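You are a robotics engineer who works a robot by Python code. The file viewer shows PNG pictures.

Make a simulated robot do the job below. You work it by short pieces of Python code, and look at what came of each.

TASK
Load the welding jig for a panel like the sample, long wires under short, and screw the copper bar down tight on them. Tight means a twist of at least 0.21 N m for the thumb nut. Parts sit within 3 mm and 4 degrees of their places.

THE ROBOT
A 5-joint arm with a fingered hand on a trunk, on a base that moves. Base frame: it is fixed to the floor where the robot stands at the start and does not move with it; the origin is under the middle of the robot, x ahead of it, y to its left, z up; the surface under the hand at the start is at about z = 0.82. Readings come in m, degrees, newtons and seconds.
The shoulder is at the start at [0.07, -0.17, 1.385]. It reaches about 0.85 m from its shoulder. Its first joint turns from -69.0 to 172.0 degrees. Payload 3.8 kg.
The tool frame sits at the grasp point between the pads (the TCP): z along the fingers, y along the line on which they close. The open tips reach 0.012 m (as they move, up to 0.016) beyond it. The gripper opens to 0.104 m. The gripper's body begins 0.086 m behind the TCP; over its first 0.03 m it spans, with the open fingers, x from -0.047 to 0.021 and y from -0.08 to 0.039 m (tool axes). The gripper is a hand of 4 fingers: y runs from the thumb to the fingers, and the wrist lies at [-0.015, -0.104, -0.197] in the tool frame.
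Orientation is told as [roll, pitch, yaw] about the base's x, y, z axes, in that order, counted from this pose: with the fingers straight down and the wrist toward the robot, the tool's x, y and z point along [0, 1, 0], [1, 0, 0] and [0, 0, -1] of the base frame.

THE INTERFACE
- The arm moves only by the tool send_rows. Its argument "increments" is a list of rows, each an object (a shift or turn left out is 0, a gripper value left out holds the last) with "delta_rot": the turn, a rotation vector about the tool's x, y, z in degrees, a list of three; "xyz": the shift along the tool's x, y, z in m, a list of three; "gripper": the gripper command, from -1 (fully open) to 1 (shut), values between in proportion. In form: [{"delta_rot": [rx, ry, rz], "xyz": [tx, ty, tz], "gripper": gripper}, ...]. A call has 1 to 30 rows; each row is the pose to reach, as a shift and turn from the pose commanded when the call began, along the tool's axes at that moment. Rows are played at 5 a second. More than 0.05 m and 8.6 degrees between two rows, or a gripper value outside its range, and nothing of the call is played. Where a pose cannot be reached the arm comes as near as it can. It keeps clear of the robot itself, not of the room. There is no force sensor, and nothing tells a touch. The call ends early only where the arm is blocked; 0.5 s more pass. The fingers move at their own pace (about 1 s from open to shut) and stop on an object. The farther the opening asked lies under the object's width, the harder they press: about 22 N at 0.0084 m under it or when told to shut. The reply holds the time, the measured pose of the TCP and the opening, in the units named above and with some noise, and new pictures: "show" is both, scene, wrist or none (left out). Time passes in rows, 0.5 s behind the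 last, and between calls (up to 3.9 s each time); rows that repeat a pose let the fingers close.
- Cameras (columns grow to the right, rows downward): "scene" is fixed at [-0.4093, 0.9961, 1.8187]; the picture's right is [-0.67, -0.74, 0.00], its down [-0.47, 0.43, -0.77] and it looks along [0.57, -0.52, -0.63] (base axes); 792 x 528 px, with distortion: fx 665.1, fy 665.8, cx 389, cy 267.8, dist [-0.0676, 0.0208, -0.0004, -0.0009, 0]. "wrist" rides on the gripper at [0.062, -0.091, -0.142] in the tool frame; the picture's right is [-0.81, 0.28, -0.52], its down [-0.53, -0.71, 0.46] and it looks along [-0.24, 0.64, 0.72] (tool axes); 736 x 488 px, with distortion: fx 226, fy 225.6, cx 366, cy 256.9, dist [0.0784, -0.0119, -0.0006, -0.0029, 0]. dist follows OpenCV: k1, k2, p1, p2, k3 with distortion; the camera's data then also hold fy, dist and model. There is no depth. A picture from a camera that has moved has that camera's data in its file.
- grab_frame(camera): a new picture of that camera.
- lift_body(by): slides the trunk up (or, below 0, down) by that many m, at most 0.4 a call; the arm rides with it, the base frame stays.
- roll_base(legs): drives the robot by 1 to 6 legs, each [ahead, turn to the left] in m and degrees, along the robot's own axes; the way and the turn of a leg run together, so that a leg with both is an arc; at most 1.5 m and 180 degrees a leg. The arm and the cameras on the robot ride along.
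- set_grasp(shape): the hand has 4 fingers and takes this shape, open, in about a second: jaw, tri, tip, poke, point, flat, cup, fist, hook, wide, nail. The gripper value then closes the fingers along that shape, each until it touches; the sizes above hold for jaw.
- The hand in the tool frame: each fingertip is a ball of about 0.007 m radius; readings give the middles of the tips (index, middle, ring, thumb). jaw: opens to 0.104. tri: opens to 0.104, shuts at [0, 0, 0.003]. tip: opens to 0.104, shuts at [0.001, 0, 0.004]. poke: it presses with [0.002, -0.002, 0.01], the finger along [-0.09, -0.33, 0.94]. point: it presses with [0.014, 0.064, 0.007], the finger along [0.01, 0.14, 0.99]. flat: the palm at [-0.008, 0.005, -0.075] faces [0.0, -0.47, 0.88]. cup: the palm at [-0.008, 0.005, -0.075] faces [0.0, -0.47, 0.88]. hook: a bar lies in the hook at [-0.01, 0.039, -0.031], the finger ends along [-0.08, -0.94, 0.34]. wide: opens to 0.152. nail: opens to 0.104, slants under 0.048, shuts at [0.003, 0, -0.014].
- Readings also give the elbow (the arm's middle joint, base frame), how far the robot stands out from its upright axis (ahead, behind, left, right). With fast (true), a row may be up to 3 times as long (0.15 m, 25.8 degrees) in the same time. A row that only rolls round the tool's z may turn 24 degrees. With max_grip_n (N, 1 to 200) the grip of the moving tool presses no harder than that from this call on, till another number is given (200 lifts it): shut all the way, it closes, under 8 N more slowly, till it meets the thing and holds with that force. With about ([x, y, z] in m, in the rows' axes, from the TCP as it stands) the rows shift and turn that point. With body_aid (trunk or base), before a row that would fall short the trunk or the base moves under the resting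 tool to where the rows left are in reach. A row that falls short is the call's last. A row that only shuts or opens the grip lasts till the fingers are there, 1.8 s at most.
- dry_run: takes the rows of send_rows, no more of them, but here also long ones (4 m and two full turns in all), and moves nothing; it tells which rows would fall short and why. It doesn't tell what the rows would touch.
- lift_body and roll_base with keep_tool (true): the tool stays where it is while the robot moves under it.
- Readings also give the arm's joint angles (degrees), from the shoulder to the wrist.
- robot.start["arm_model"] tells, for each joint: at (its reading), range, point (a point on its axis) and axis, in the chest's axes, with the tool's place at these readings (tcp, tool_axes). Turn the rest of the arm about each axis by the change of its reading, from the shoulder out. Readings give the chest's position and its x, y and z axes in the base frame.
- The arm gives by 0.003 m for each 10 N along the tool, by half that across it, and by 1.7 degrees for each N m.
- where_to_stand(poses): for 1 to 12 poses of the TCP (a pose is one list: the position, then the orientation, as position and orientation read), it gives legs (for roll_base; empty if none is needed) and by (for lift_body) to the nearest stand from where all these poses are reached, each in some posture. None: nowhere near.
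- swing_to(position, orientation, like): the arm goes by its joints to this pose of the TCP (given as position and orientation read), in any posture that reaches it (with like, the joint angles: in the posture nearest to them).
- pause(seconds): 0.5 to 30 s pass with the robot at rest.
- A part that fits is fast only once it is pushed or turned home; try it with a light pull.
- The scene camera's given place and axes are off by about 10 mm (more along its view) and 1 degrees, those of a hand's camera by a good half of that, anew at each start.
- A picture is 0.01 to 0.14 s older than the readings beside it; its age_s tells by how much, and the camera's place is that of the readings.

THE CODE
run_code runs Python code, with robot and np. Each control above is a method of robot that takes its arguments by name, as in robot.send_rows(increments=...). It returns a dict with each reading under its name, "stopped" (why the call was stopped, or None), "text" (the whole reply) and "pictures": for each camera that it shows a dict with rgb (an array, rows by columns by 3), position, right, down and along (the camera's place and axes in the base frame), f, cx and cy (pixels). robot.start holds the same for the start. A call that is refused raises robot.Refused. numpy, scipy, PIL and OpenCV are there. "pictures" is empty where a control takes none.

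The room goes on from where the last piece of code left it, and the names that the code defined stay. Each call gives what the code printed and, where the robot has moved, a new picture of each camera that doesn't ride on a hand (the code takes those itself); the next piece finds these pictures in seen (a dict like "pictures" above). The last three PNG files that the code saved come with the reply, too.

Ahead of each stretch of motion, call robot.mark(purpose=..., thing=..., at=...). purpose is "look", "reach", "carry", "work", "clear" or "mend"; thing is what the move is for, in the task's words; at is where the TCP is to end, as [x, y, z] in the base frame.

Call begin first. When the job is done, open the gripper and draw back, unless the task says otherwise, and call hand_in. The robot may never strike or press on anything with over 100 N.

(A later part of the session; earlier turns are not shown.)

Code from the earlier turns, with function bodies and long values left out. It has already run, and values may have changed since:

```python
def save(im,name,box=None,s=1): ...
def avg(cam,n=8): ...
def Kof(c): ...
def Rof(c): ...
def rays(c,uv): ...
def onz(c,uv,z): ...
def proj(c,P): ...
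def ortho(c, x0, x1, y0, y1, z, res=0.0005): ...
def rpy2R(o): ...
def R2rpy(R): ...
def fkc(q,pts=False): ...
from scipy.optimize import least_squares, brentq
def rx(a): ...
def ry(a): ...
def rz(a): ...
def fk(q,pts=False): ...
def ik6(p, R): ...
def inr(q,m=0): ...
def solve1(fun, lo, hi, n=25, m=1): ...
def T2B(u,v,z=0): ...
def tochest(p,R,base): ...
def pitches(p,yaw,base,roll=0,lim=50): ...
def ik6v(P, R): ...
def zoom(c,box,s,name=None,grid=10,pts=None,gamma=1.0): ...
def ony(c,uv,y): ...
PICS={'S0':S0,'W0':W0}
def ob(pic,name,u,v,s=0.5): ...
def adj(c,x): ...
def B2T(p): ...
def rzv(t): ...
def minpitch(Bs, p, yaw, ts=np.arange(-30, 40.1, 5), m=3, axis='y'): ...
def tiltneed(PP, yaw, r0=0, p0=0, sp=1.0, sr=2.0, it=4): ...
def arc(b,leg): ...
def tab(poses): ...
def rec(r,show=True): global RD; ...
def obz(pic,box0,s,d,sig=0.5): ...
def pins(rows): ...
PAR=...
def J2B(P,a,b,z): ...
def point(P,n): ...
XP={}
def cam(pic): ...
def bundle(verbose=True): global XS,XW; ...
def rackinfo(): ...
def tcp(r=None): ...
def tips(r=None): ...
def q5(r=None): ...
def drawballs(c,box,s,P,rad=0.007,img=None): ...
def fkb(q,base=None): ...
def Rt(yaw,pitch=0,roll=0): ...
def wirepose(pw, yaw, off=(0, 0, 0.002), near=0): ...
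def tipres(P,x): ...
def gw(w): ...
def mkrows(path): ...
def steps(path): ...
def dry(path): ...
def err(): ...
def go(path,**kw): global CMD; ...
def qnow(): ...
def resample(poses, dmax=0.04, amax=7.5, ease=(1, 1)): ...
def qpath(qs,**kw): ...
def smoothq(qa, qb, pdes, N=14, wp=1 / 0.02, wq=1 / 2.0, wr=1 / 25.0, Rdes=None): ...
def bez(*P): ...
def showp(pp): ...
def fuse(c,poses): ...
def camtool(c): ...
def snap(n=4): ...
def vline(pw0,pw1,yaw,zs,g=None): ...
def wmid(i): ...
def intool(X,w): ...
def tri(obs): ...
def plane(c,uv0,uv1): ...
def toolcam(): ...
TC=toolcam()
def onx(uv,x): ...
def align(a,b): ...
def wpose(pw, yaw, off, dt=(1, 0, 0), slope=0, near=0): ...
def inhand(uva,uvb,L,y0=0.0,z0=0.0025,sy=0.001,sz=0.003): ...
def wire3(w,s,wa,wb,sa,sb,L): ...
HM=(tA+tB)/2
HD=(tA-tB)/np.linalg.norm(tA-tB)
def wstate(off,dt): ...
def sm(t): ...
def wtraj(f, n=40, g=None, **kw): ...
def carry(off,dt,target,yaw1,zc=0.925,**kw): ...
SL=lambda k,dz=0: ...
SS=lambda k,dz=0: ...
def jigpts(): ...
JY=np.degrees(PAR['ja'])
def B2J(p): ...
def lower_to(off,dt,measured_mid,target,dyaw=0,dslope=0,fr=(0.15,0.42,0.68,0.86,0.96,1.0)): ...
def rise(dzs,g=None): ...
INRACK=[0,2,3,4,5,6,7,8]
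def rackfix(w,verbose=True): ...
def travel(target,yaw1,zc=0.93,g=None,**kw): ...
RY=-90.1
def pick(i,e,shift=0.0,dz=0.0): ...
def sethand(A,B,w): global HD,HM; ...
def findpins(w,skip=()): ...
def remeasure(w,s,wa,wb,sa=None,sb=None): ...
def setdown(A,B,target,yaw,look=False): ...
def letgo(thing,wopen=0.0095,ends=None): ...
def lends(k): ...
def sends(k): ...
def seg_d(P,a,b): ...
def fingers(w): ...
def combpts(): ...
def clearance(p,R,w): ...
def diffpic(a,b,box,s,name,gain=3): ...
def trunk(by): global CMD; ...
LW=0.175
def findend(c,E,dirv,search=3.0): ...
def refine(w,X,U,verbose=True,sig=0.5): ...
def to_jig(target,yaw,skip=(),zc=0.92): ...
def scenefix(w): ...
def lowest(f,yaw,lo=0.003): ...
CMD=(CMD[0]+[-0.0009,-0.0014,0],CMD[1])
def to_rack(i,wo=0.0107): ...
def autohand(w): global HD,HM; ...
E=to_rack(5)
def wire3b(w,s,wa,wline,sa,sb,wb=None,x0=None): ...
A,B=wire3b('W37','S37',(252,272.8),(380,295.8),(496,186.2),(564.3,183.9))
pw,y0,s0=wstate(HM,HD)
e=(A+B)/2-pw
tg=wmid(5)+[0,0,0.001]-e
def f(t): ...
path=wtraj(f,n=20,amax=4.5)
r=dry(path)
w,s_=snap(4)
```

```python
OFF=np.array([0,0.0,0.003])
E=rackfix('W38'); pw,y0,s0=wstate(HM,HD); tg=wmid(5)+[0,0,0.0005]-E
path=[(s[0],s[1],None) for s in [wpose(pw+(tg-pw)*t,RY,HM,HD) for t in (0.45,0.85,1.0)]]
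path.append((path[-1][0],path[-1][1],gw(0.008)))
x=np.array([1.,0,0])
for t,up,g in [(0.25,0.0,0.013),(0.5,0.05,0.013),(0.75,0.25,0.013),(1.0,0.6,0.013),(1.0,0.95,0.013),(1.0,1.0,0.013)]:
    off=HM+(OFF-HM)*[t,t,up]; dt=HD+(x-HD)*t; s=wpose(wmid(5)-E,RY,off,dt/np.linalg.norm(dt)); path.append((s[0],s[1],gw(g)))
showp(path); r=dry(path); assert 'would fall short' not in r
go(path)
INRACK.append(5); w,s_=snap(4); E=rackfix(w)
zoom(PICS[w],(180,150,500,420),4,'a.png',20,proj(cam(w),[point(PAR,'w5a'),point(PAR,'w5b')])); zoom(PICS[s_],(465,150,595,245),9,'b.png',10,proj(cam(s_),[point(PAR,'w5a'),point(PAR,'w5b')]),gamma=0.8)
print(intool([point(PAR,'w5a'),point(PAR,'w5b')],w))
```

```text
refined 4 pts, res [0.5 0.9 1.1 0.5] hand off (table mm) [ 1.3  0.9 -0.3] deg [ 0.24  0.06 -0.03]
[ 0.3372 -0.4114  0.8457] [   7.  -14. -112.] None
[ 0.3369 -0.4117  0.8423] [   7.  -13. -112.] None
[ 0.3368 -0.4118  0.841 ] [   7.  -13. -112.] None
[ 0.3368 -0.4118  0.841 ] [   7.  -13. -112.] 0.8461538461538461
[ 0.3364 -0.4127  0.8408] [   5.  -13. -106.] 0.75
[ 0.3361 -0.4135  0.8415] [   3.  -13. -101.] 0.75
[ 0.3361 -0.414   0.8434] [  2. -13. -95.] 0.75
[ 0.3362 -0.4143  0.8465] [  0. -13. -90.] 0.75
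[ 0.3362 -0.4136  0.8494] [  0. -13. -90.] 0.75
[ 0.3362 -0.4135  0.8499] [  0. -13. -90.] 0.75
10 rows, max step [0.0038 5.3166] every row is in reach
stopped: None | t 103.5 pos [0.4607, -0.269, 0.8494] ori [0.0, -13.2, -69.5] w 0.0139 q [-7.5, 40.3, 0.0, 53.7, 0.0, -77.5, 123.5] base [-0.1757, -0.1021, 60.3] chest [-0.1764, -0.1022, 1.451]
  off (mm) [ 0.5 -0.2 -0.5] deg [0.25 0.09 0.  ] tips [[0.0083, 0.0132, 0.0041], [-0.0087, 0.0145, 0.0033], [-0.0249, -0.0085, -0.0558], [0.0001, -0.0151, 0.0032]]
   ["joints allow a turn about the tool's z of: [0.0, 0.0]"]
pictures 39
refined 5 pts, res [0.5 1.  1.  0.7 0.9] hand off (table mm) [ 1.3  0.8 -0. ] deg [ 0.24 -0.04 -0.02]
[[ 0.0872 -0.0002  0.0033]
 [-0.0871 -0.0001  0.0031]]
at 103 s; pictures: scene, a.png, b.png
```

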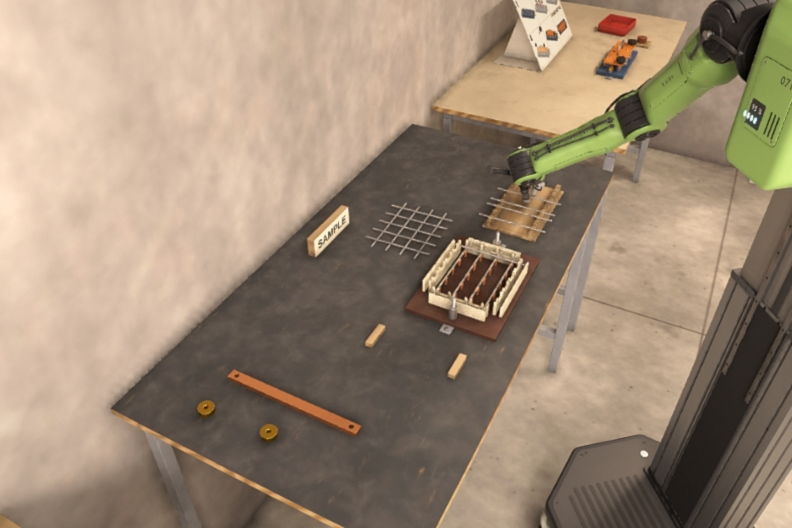

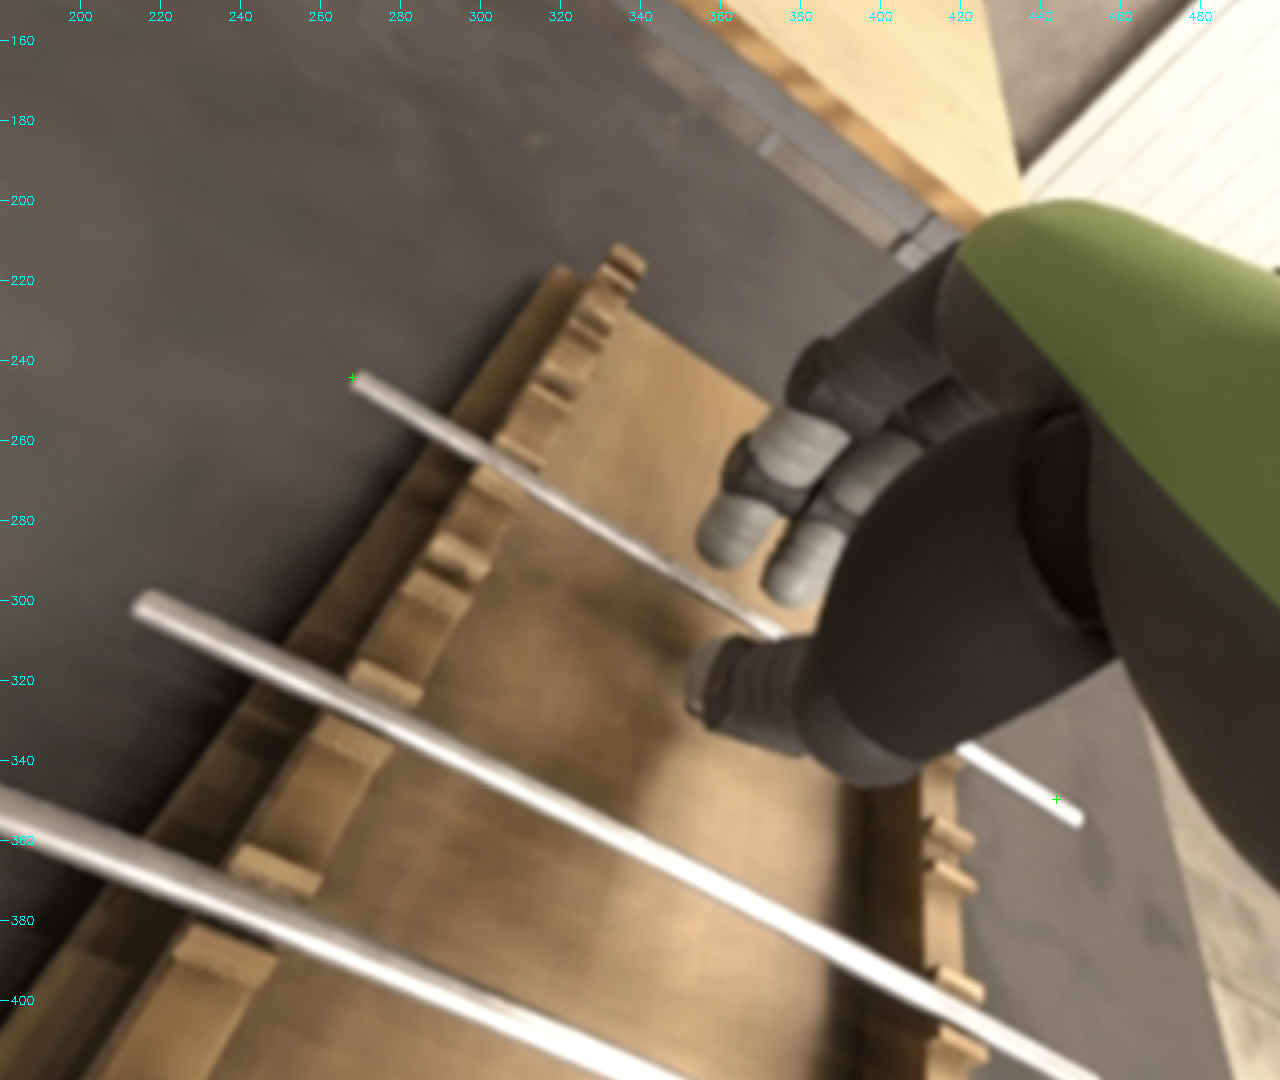

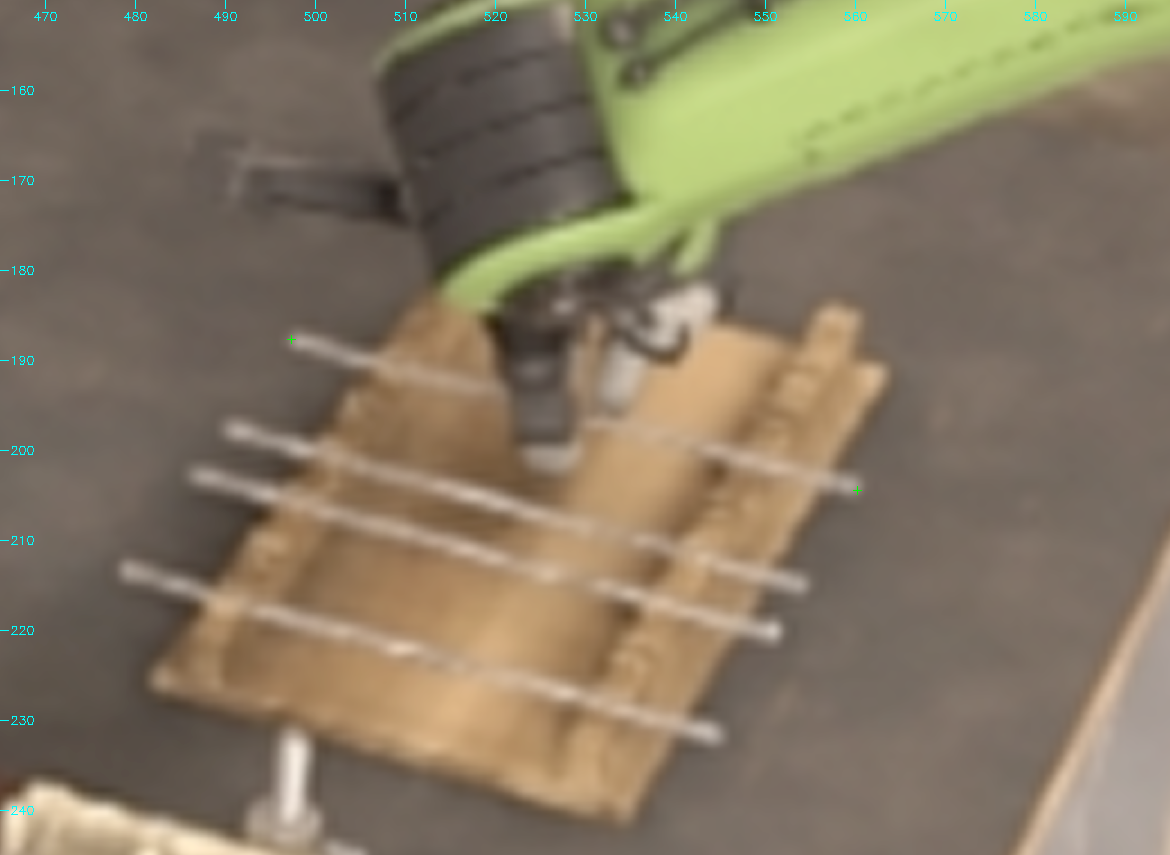

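```python
A,B=wire3(w,s_,(268.6,244.5),(450.2,355),(497.4,187.7),(560.3,204.1),LW)
print(B2T(point(PAR,'w5a')),B2T(point(PAR,'w5b')))
for z in (0.8466,0.849,0.851,0.853):
    b=onz(cam(w),[(450.2,355)],z)[0]; a=onz(cam(w),[(268.6,244.5)],0.8466)[0]; print(z,B2T(a),B2T(b),np.linalg.norm(a-b),proj(cam(s_),b))
zoom(dict(rgb=avg('wrist',8)['rgb']),(390,310,470,390),12,'a.png',10,gamma=0.8)
```

```text
world [ 0.4241 -0.4134  0.8469] [ 0.2493 -0.4069  0.8515] tool mid [-0.0007 -0.0026  0.    ] yaw,slope in hand [1.6 2. ]
[ 0.4246 -0.4134  0.8467] [ 0.2503 -0.4131  0.8467]
0.8466 [ 0.4242 -0.4137  0.8466] [ 0.2431 -0.4116  0.8466] 0.18109600656818534 [[562.7407 205.4386]]
0.849 [ 0.4242 -0.4137  0.8466] [ 0.2461 -0.4093  0.849 ] 0.1781317764758359 [[561.505  204.8151]]
0.851 [ 0.4242 -0.4137  0.8466] [ 0.2487 -0.4074  0.851 ] 0.17571139217459375 [[560.4728 204.2944]]
0.853 [ 0.4242 -0.4137  0.8466] [ 0.2512 -0.4054  0.853 ] 0.17333831248228357 [[559.4384 203.7726]]
at 103 s; pictures: a.png
```

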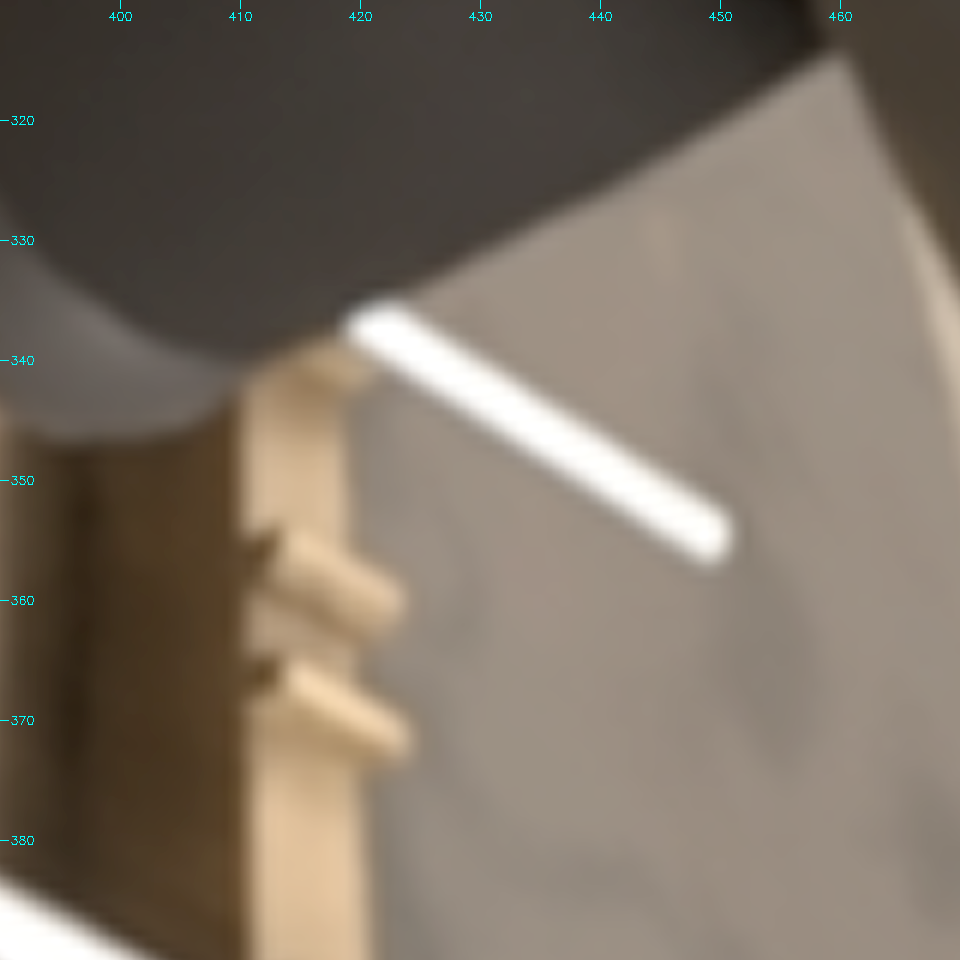

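```python
dw=B2T(A-B)/np.linalg.norm(A-B); yw=np.degrees(np.arctan2(dw[1],dw[0]))-90; sl=np.degrees(np.arcsin(dw[2])); G=(A+B)/2-E
OFF=np.array([0,0,0.0032])
s=wpose(G,yw,OFF,slope=sl)
go([(s[0],s[1],None),(s[0],s[1],None),(s[0],s[1],gw(0.002)),(s[0],s[1],None)],max_grip_n=5)
robot.mark(purpose='carry',thing='short wire',at=SS(1,0.004).tolist())
go([(s[0],s[1],None) for s in [wpose(G+[0,0,z],yw,OFF,slope=sl) for z in (0.003,0.009,0.018,0.026)]])
INRACK.remove(5); w,s_=snap(4); rackfix(w)
zoom(PICS[w],(180,150,500,420),4,'a.png',20); zoom(PICS[s_],(465,150,595,245),9,'b.png',10,gamma=0.8)
autohand(w)
```

```text
stopped: None | t 105.3 pos [0.4591, -0.2655, 0.8515] ori [-1.4, -13.8, -71.2] w 0.001 q [-5.4, 39.9, 0.0, 51.9, 0.0, -79.6, 122.6] base [-0.1757, -0.1022, 60.3] chest [-0.1764, -0.102, 1.451]
  off (mm) [ 0.7  0.4 -0.8] deg [ 0.27 -0.08 -0.02] tips [[0.0086, 0.0073, 0.0033], [-0.0076, 0.0071, 0.0034], [-0.0258, -0.0071, -0.0591], [0.0004, -0.0079, 0.003]]
   ["joints allow a turn about the tool's z of: [10.0, 0.0]"]
stopped: None | t 106.6 pos [0.4593, -0.2662, 0.8776] ori [-1.7, -16.8, -71.2] w 0.001 q [-8.3, 41.7, 0.0, 59.3, 0.0, -86.6, 123.5] base [-0.1758, -0.1022, 60.3] chest [-0.1764, -0.1021, 1.451]
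  off (mm) [ 0.9 -0.4 -0.7] deg [ 0.07  0.14 -0.17] tips [[0.0094, 0.0072, 0.005], [-0.0076, 0.0071, 0.0034], [-0.0249, -0.0049, -0.0645], [0.0004, -0.0079, 0.003]]
   ["joints allow a turn about the tool's z of: [10.0, 0.0]"]
pictures 40
refined 4 pts, res [0.5 0.7 0.6 0.7] hand off (table mm) [ 0.7  0.7 -0.7] deg [ 0.14  0.03 -0.21]
ends px [267.2791 243.5699] [447.3253 351.9119]
in hand [ 0.0007 -0.0005  0.0023] [1.4 2.2]
at 107 s; pictures: scene, a.png, b.png
```

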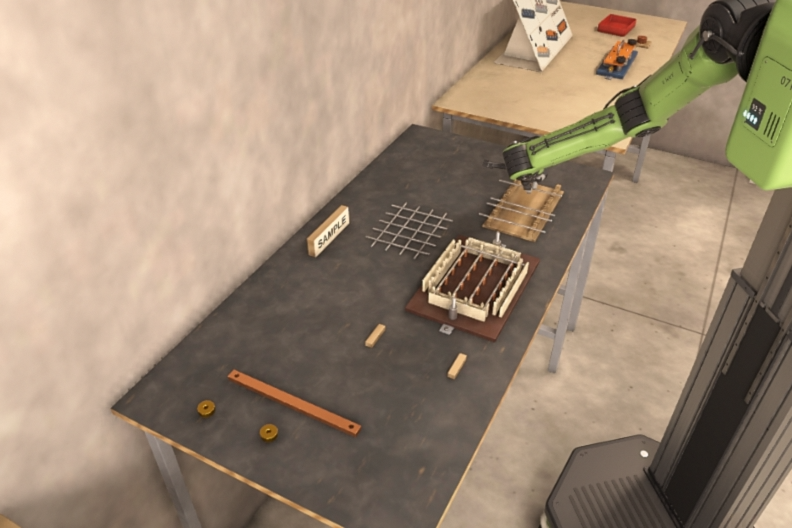

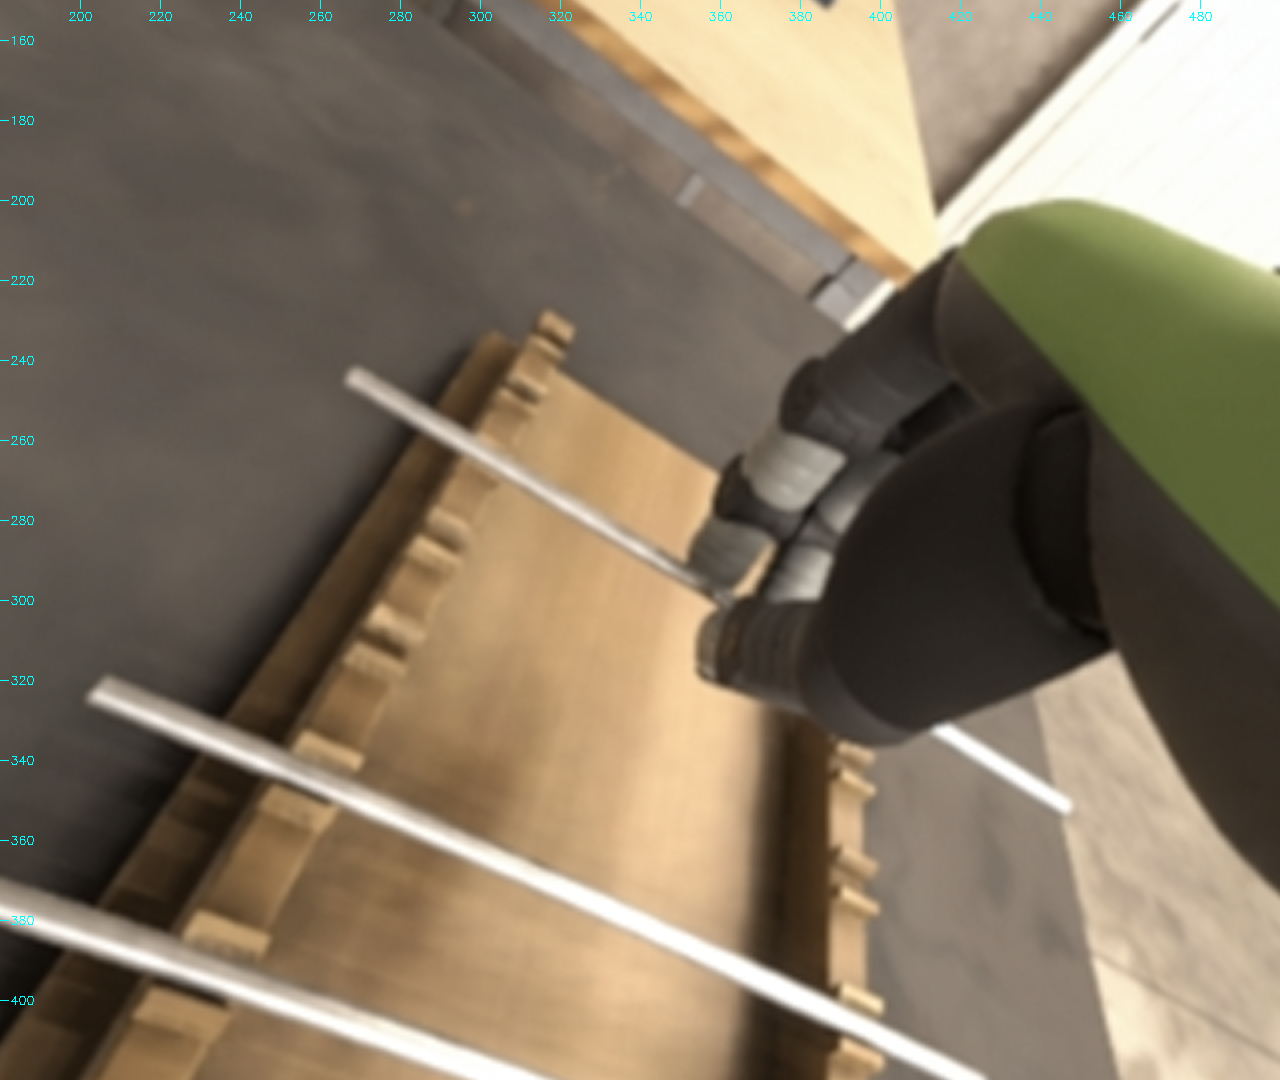

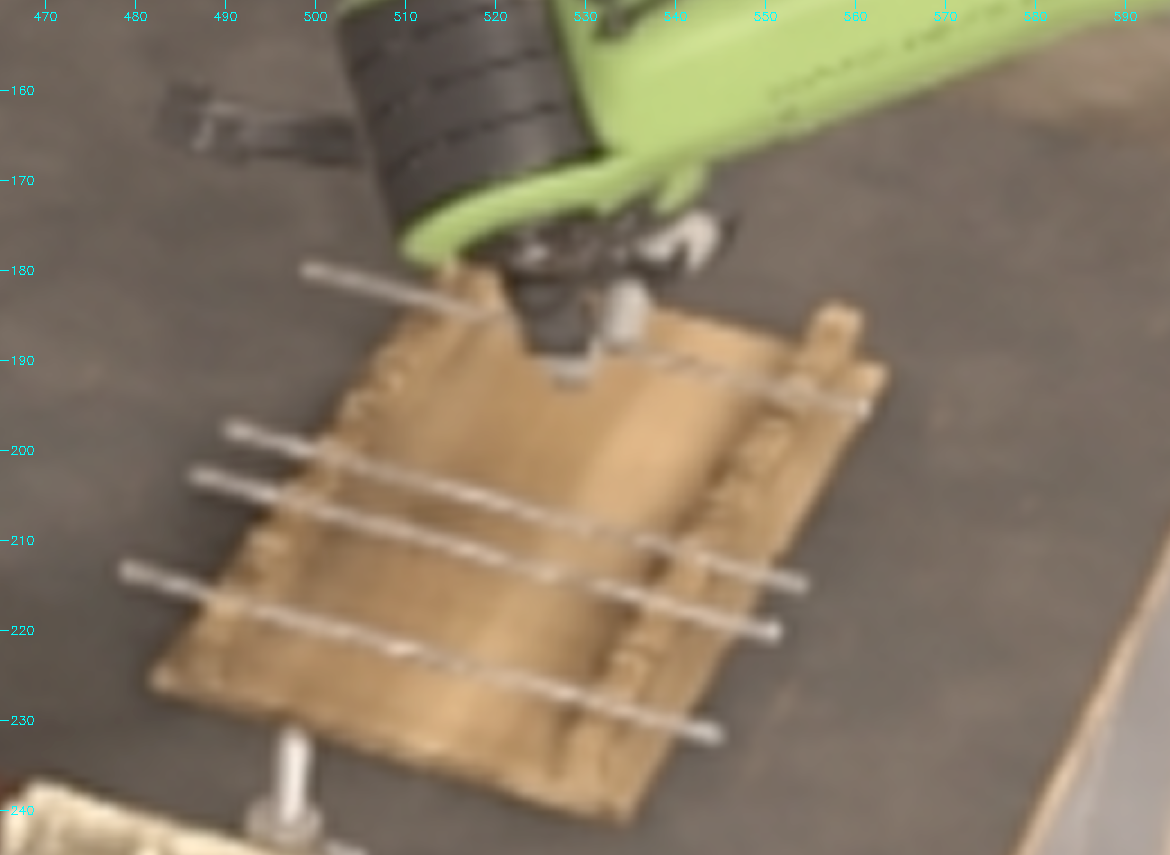

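```python
A,B=remeasure(w,s_,(267.3,243.6),(447.3,351.9),(498.4,179.7),(561.7,195.6))
A,B=remeasure(w,s_,(267.3,243.6),(447.3,351.9),(498.4,179.7),(561.7,195.6))
w,s_=to_jig(SS(1,0.03),JY-90,zc=0.92); scenefix(w)
```

```text
ends (jig) [ 0.0876 -0.3729  0.8707] [-0.087  -0.3616  0.88  ] in hand [ 0.0005 -0.0006  0.0022] [1.2 1.9]
ends (jig) [ 0.0875 -0.3725  0.871 ] [-0.0871 -0.3617  0.8799] in hand [ 0.0005 -0.0007  0.002 ] [1.1 1.8]
14 rows, max step [0.0286 3.2735] every row is in reach
least clearance 0.0221
stopped: None | t 110.0 pos [0.3454, 0.0428, 0.8865] ori [1.8, 11.9, -68.7] w 0.001 q [4.8, 21.5, 0.0, 82.4, 0.0, -101.2, 125.2] base [-0.1758, -0.1022, 60.3] chest [-0.1765, -0.102, 1.451]
  off (mm) [ 0.5  0.1 -2. ] deg [ 0.03  0.21 -0.04] tips [[0.0094, 0.0072, 0.005], [-0.0076, 0.0071, 0.0034], [-0.0249, -0.0049, -0.0645], [0.0004, -0.0079, 0.003]]
   ["joints allow a turn about the tool's z of: [0.0, 0.0]"]
pictures 41
ends (jig) [ 0.0878 -0.0387  0.8841] [-0.0872 -0.0383  0.8848] px [267.4 243.7 447.2 351.6] [448.1 243.1 520.1 265.1]
refined 6 pts, res [0.8 0.6 0.2 0.7 0.6 0.8] hand off (table mm) [-0.1 -0.8 -2.4] deg [ 0.1   0.27 -0.15]
at 110 s; pictures: scene, a.png, b.png
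```

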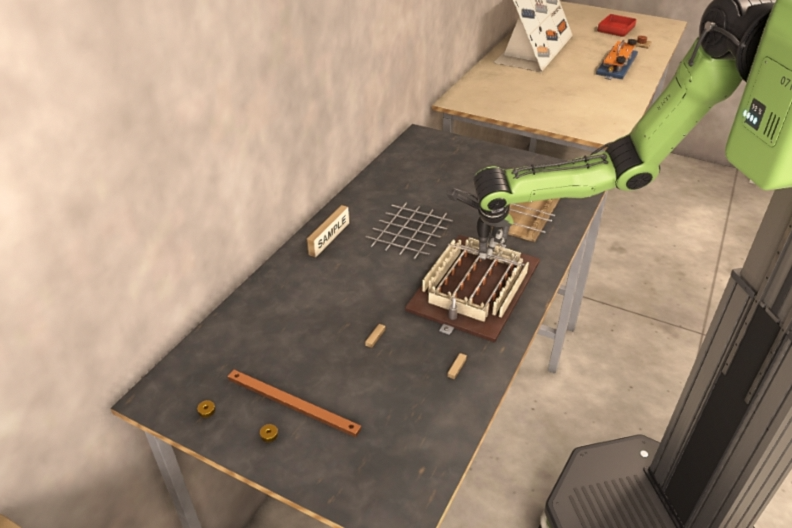

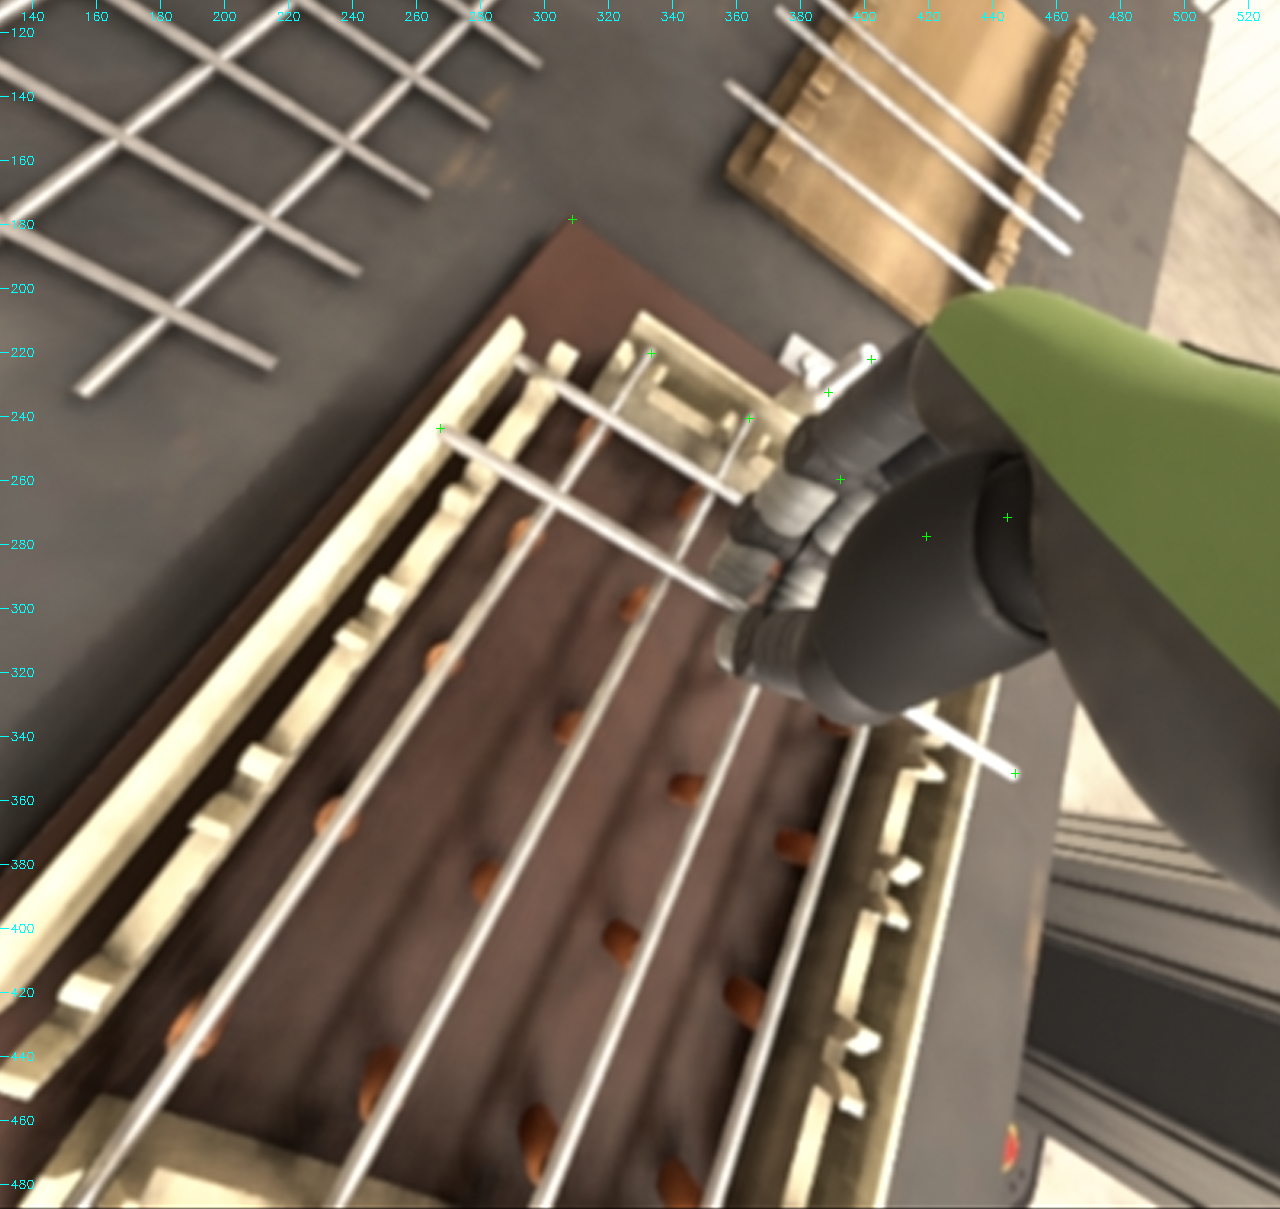

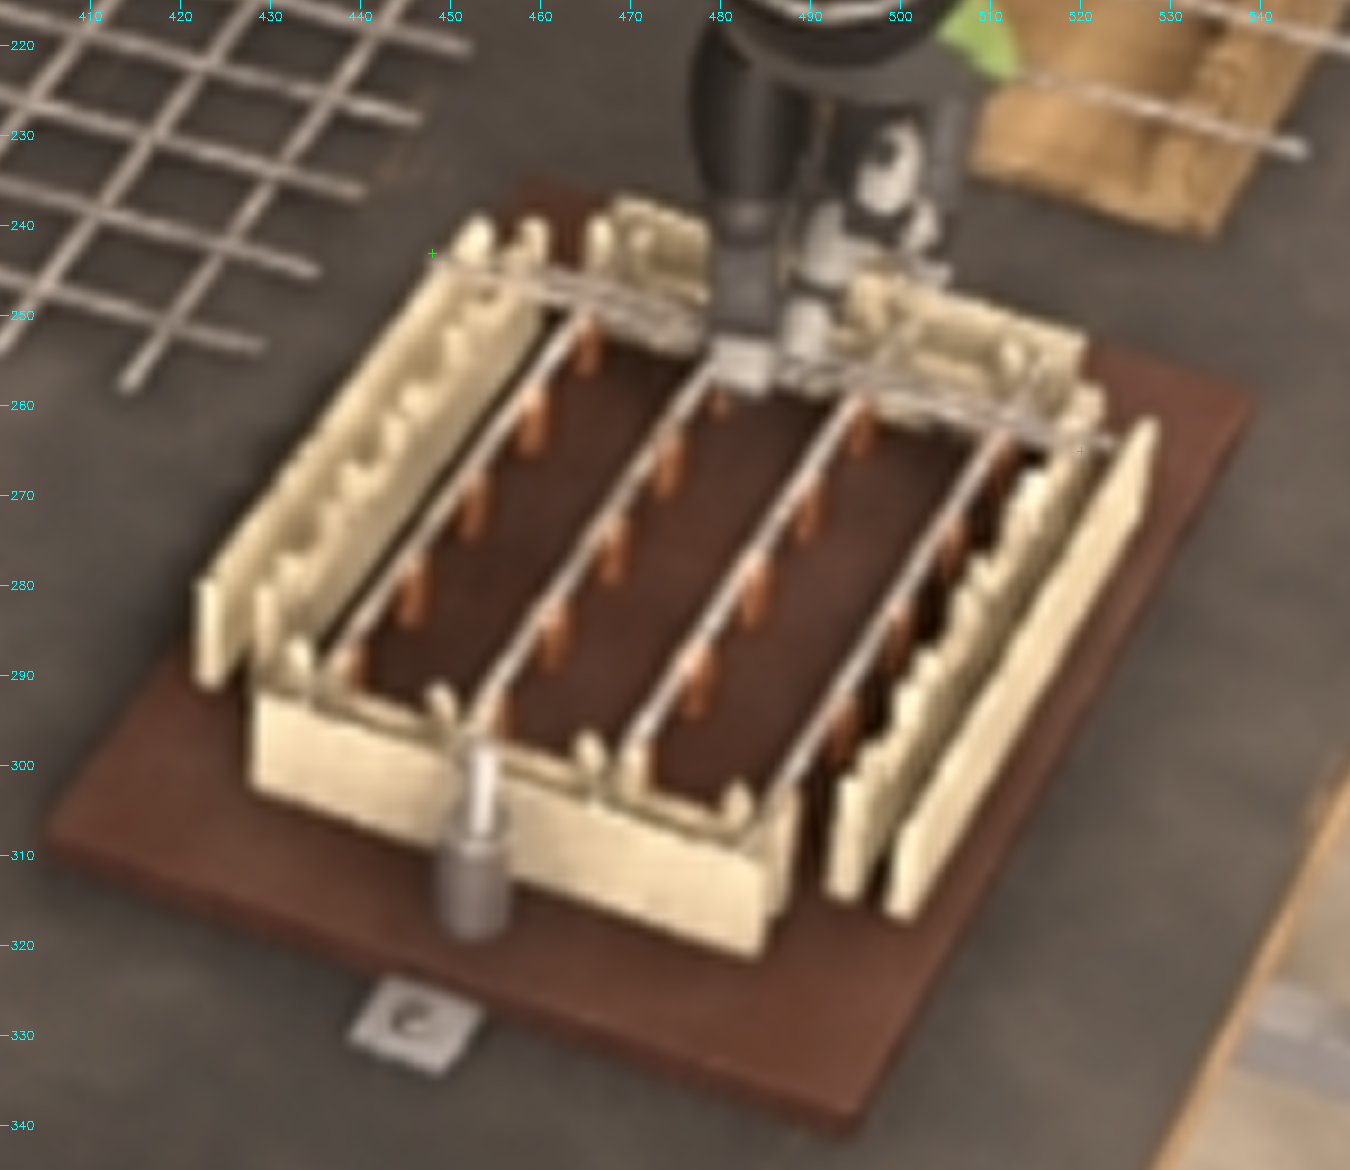

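```python
A,B=remeasure(w,s_,(267.4,243.7),(447.3,351.7))
setdown(A,B,SS(1,0.004),JY-90)
w,s_=letgo('short wire',wopen=0.0075,ends=sends(0)+sends(1))
```

```text
ends (jig) [ 0.0875 -0.0393  0.8834] [-0.0876 -0.0387  0.8847] in hand [ 0.0005 -0.0006  0.0022] [1.2 1.9]
dyaw 0.2 dslope 0.44
stopped: None | t 111.4 pos [0.3456, 0.0442, 0.8641] ori [2.1, 13.0, -68.4] w 0.001 q [5.1, 20.7, 0.0, 77.5, 0.0, -95.5, 125.2] base [-0.1758, -0.1022, 60.3] chest [-0.1766, -0.1021, 1.451]
  off (mm) [ 0.9  0.8 -0.9] deg [-0.21  0.3   0.  ] tips [[0.0094, 0.0072, 0.005], [-0.0076, 0.0071, 0.0034], [-0.0249, -0.0049, -0.0645], [0.0004, -0.0079, 0.003]]
   ["joints allow a turn about the tool's z of: [0.0, 0.0]"]
stopped: None | t 113.4 pos [0.3469, 0.0431, 0.8956] ori [2.4, 11.8, -68.3] w 0.0073 q [4.5, 21.9, 0.0, 84.4, 0.0, -102.4, 125.1] base [-0.1757, -0.1022, 60.3] chest [-0.1764, -0.1019, 1.451]
  off (mm) [ 2.2 -0.3 -1.4] deg [0.04 0.07 0.09] tips [[0.0091, 0.0109, 0.0048], [-0.0083, 0.0114, 0.0043], [-0.0263, -0.007, -0.0556], [-0.0001, -0.012, 0.0028]]
   ["joints allow a turn about the tool's z of: [0.0, 0.0]"]
pictures 42
at 113 s; pictures: scene, a.png, b.png
```

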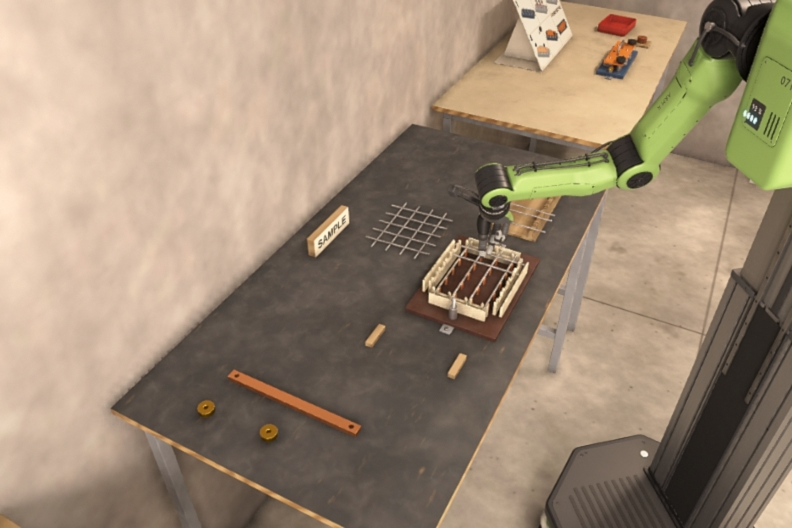

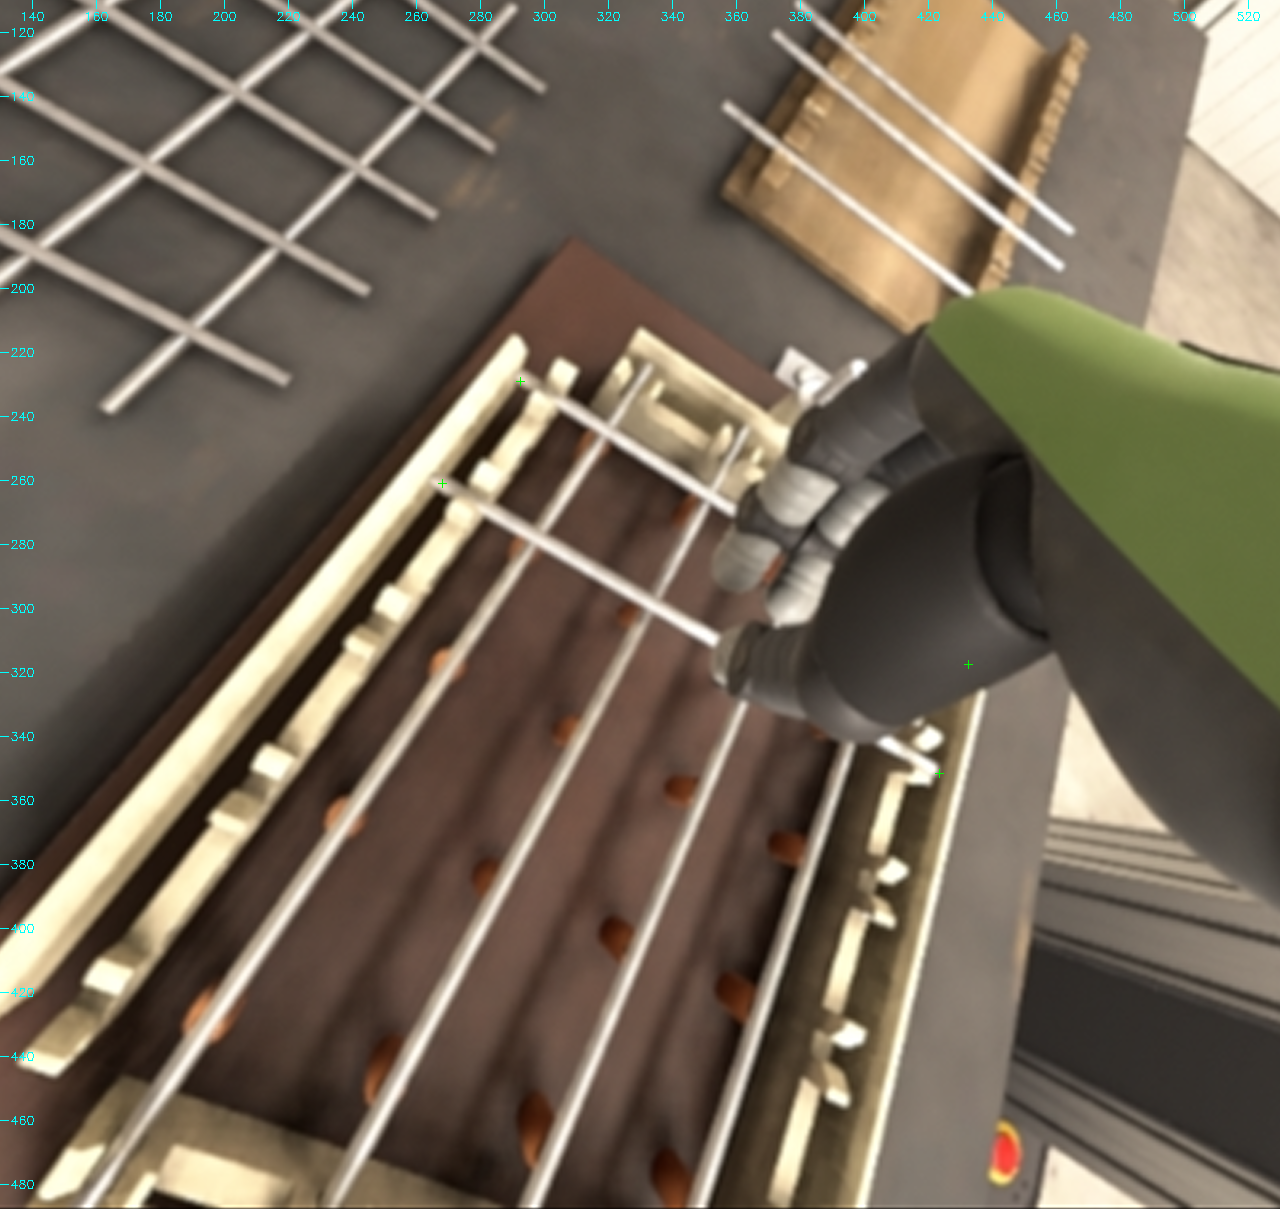

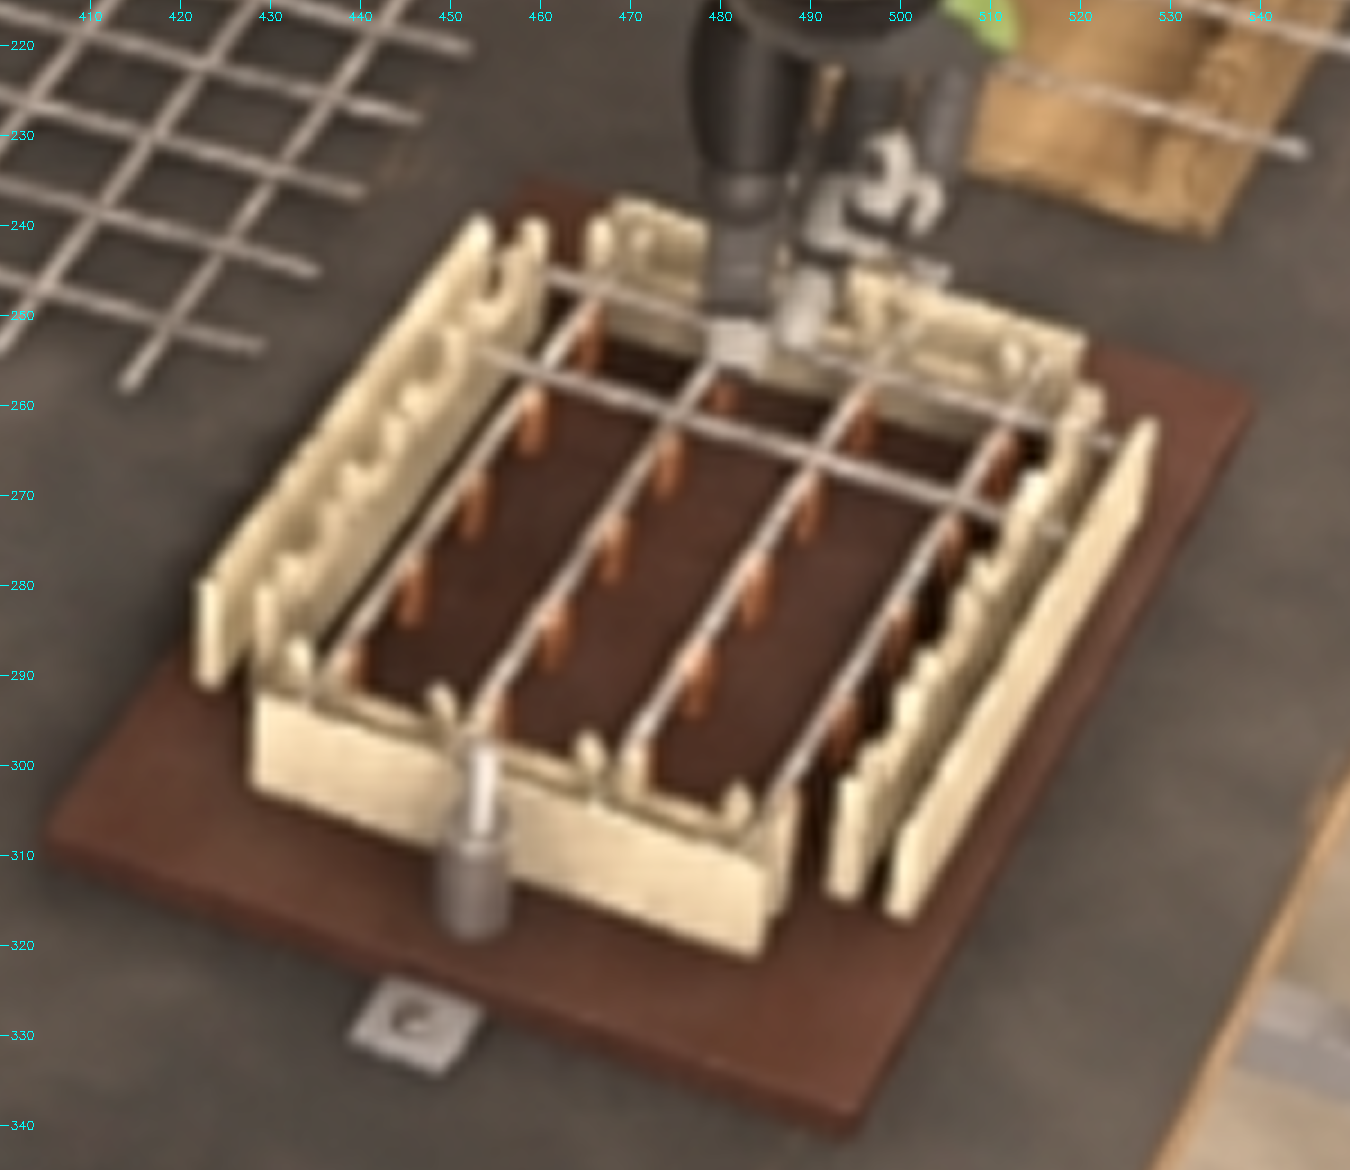

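```python
CMD=(CMD[0]+[0.0007,0,-0.0008],CMD[1])
OFF=np.array([0,0,0.0031])
E=to_rack(3); assert np.linalg.norm(E)<0.003
DEST=SS(2,0.004)
w,s_=pick(3,E*[0.8,0.7,0.5],shift=-0.0005)
autohand(w)
```

```text
10 rows, max step [0.0366 4.2092] every row is in reach
least clearance 0.0253
stopped: None | t 115.9 pos [0.4426, -0.219, 0.871] ori [-0.2, -12.7, -69.6] w 0.0093 q [-8.7, 39.3, 0.0, 66.5, 0.0, -89.0, 124.6] base [-0.1757, -0.1021, 60.3] chest [-0.1764, -0.102, 1.451]
  off (mm) [ 0.2 -1.7 -2.7] deg [-0.05  0.19 -0.14] tips [[0.0091, 0.012, 0.0041], [-0.0084, 0.0123, 0.0035], [-0.0263, -0.007, -0.0556], [-0.0004, -0.0132, 0.0029]]
   ["joints allow a turn about the tool's z of: [0.0, 0.0]"]
pictures 43
refined 5 pts, res [2.3 0.9 1.1 0.3 0.2] hand off (table mm) [-0.2 -2.1 -1.8] deg [ 0.02  0.19 -0.3 ]
stopped: None | t 117.9 pos [0.4417, -0.2175, 0.8493] ori [-0.4, -10.4, -69.7] w 0.001 q [-6.4, 37.7, 0.0, 60.6, 0.0, -83.9, 123.7] base [-0.1758, -0.1022, 60.3] chest [-0.1763, -0.1024, 1.451]
  off (mm) [-0.4 -1.1 -1.3] deg [-0.15  0.36 -0.27] tips [[0.0099, 0.0081, 0.0033], [-0.0089, 0.0066, 0.0054], [-0.0257, -0.0074, -0.0597], [-0.0002, -0.0079, 0.0028]]
   ["joints allow a turn about the tool's z of: [0.0, 0.0]"]
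stopped: None | t 119.2 pos [0.4427, -0.216, 0.8764] ori [0.0, -12.8, -69.7] w 0.0009 q [-8.7, 39.5, 0.0, 67.3, 0.0, -90.0, 124.6] base [-0.1757, -0.1021, 60.3] chest [-0.1765, -0.102, 1.451]
  off (mm) [ 0.6  0.3 -0.2] deg [ 0.12  0.05 -0.2 ] tips [[0.0088, 0.0074, 0.0045], [-0.0081, 0.0063, 0.0053], [-0.0246, -0.0048, -0.064], [-0.0002, -0.0079, 0.0028]]
   ["joints allow a turn about the tool's z of: [0.0, 0.0]"]
pictures 44
refined 4 pts, res [1.8 0.4 0.9 0.2] hand off (table mm) [ 0.7 -0.2 -0.6] deg [ 0.07 -0.01 -0.41]
ends px [270.1551 241.0338] [442.0713 355.112 ]
in hand [-0.0002 -0.0008  0.0039] [ 2.2 -1.1]
at 119 s; pictures: scene, a.png, b.png
```

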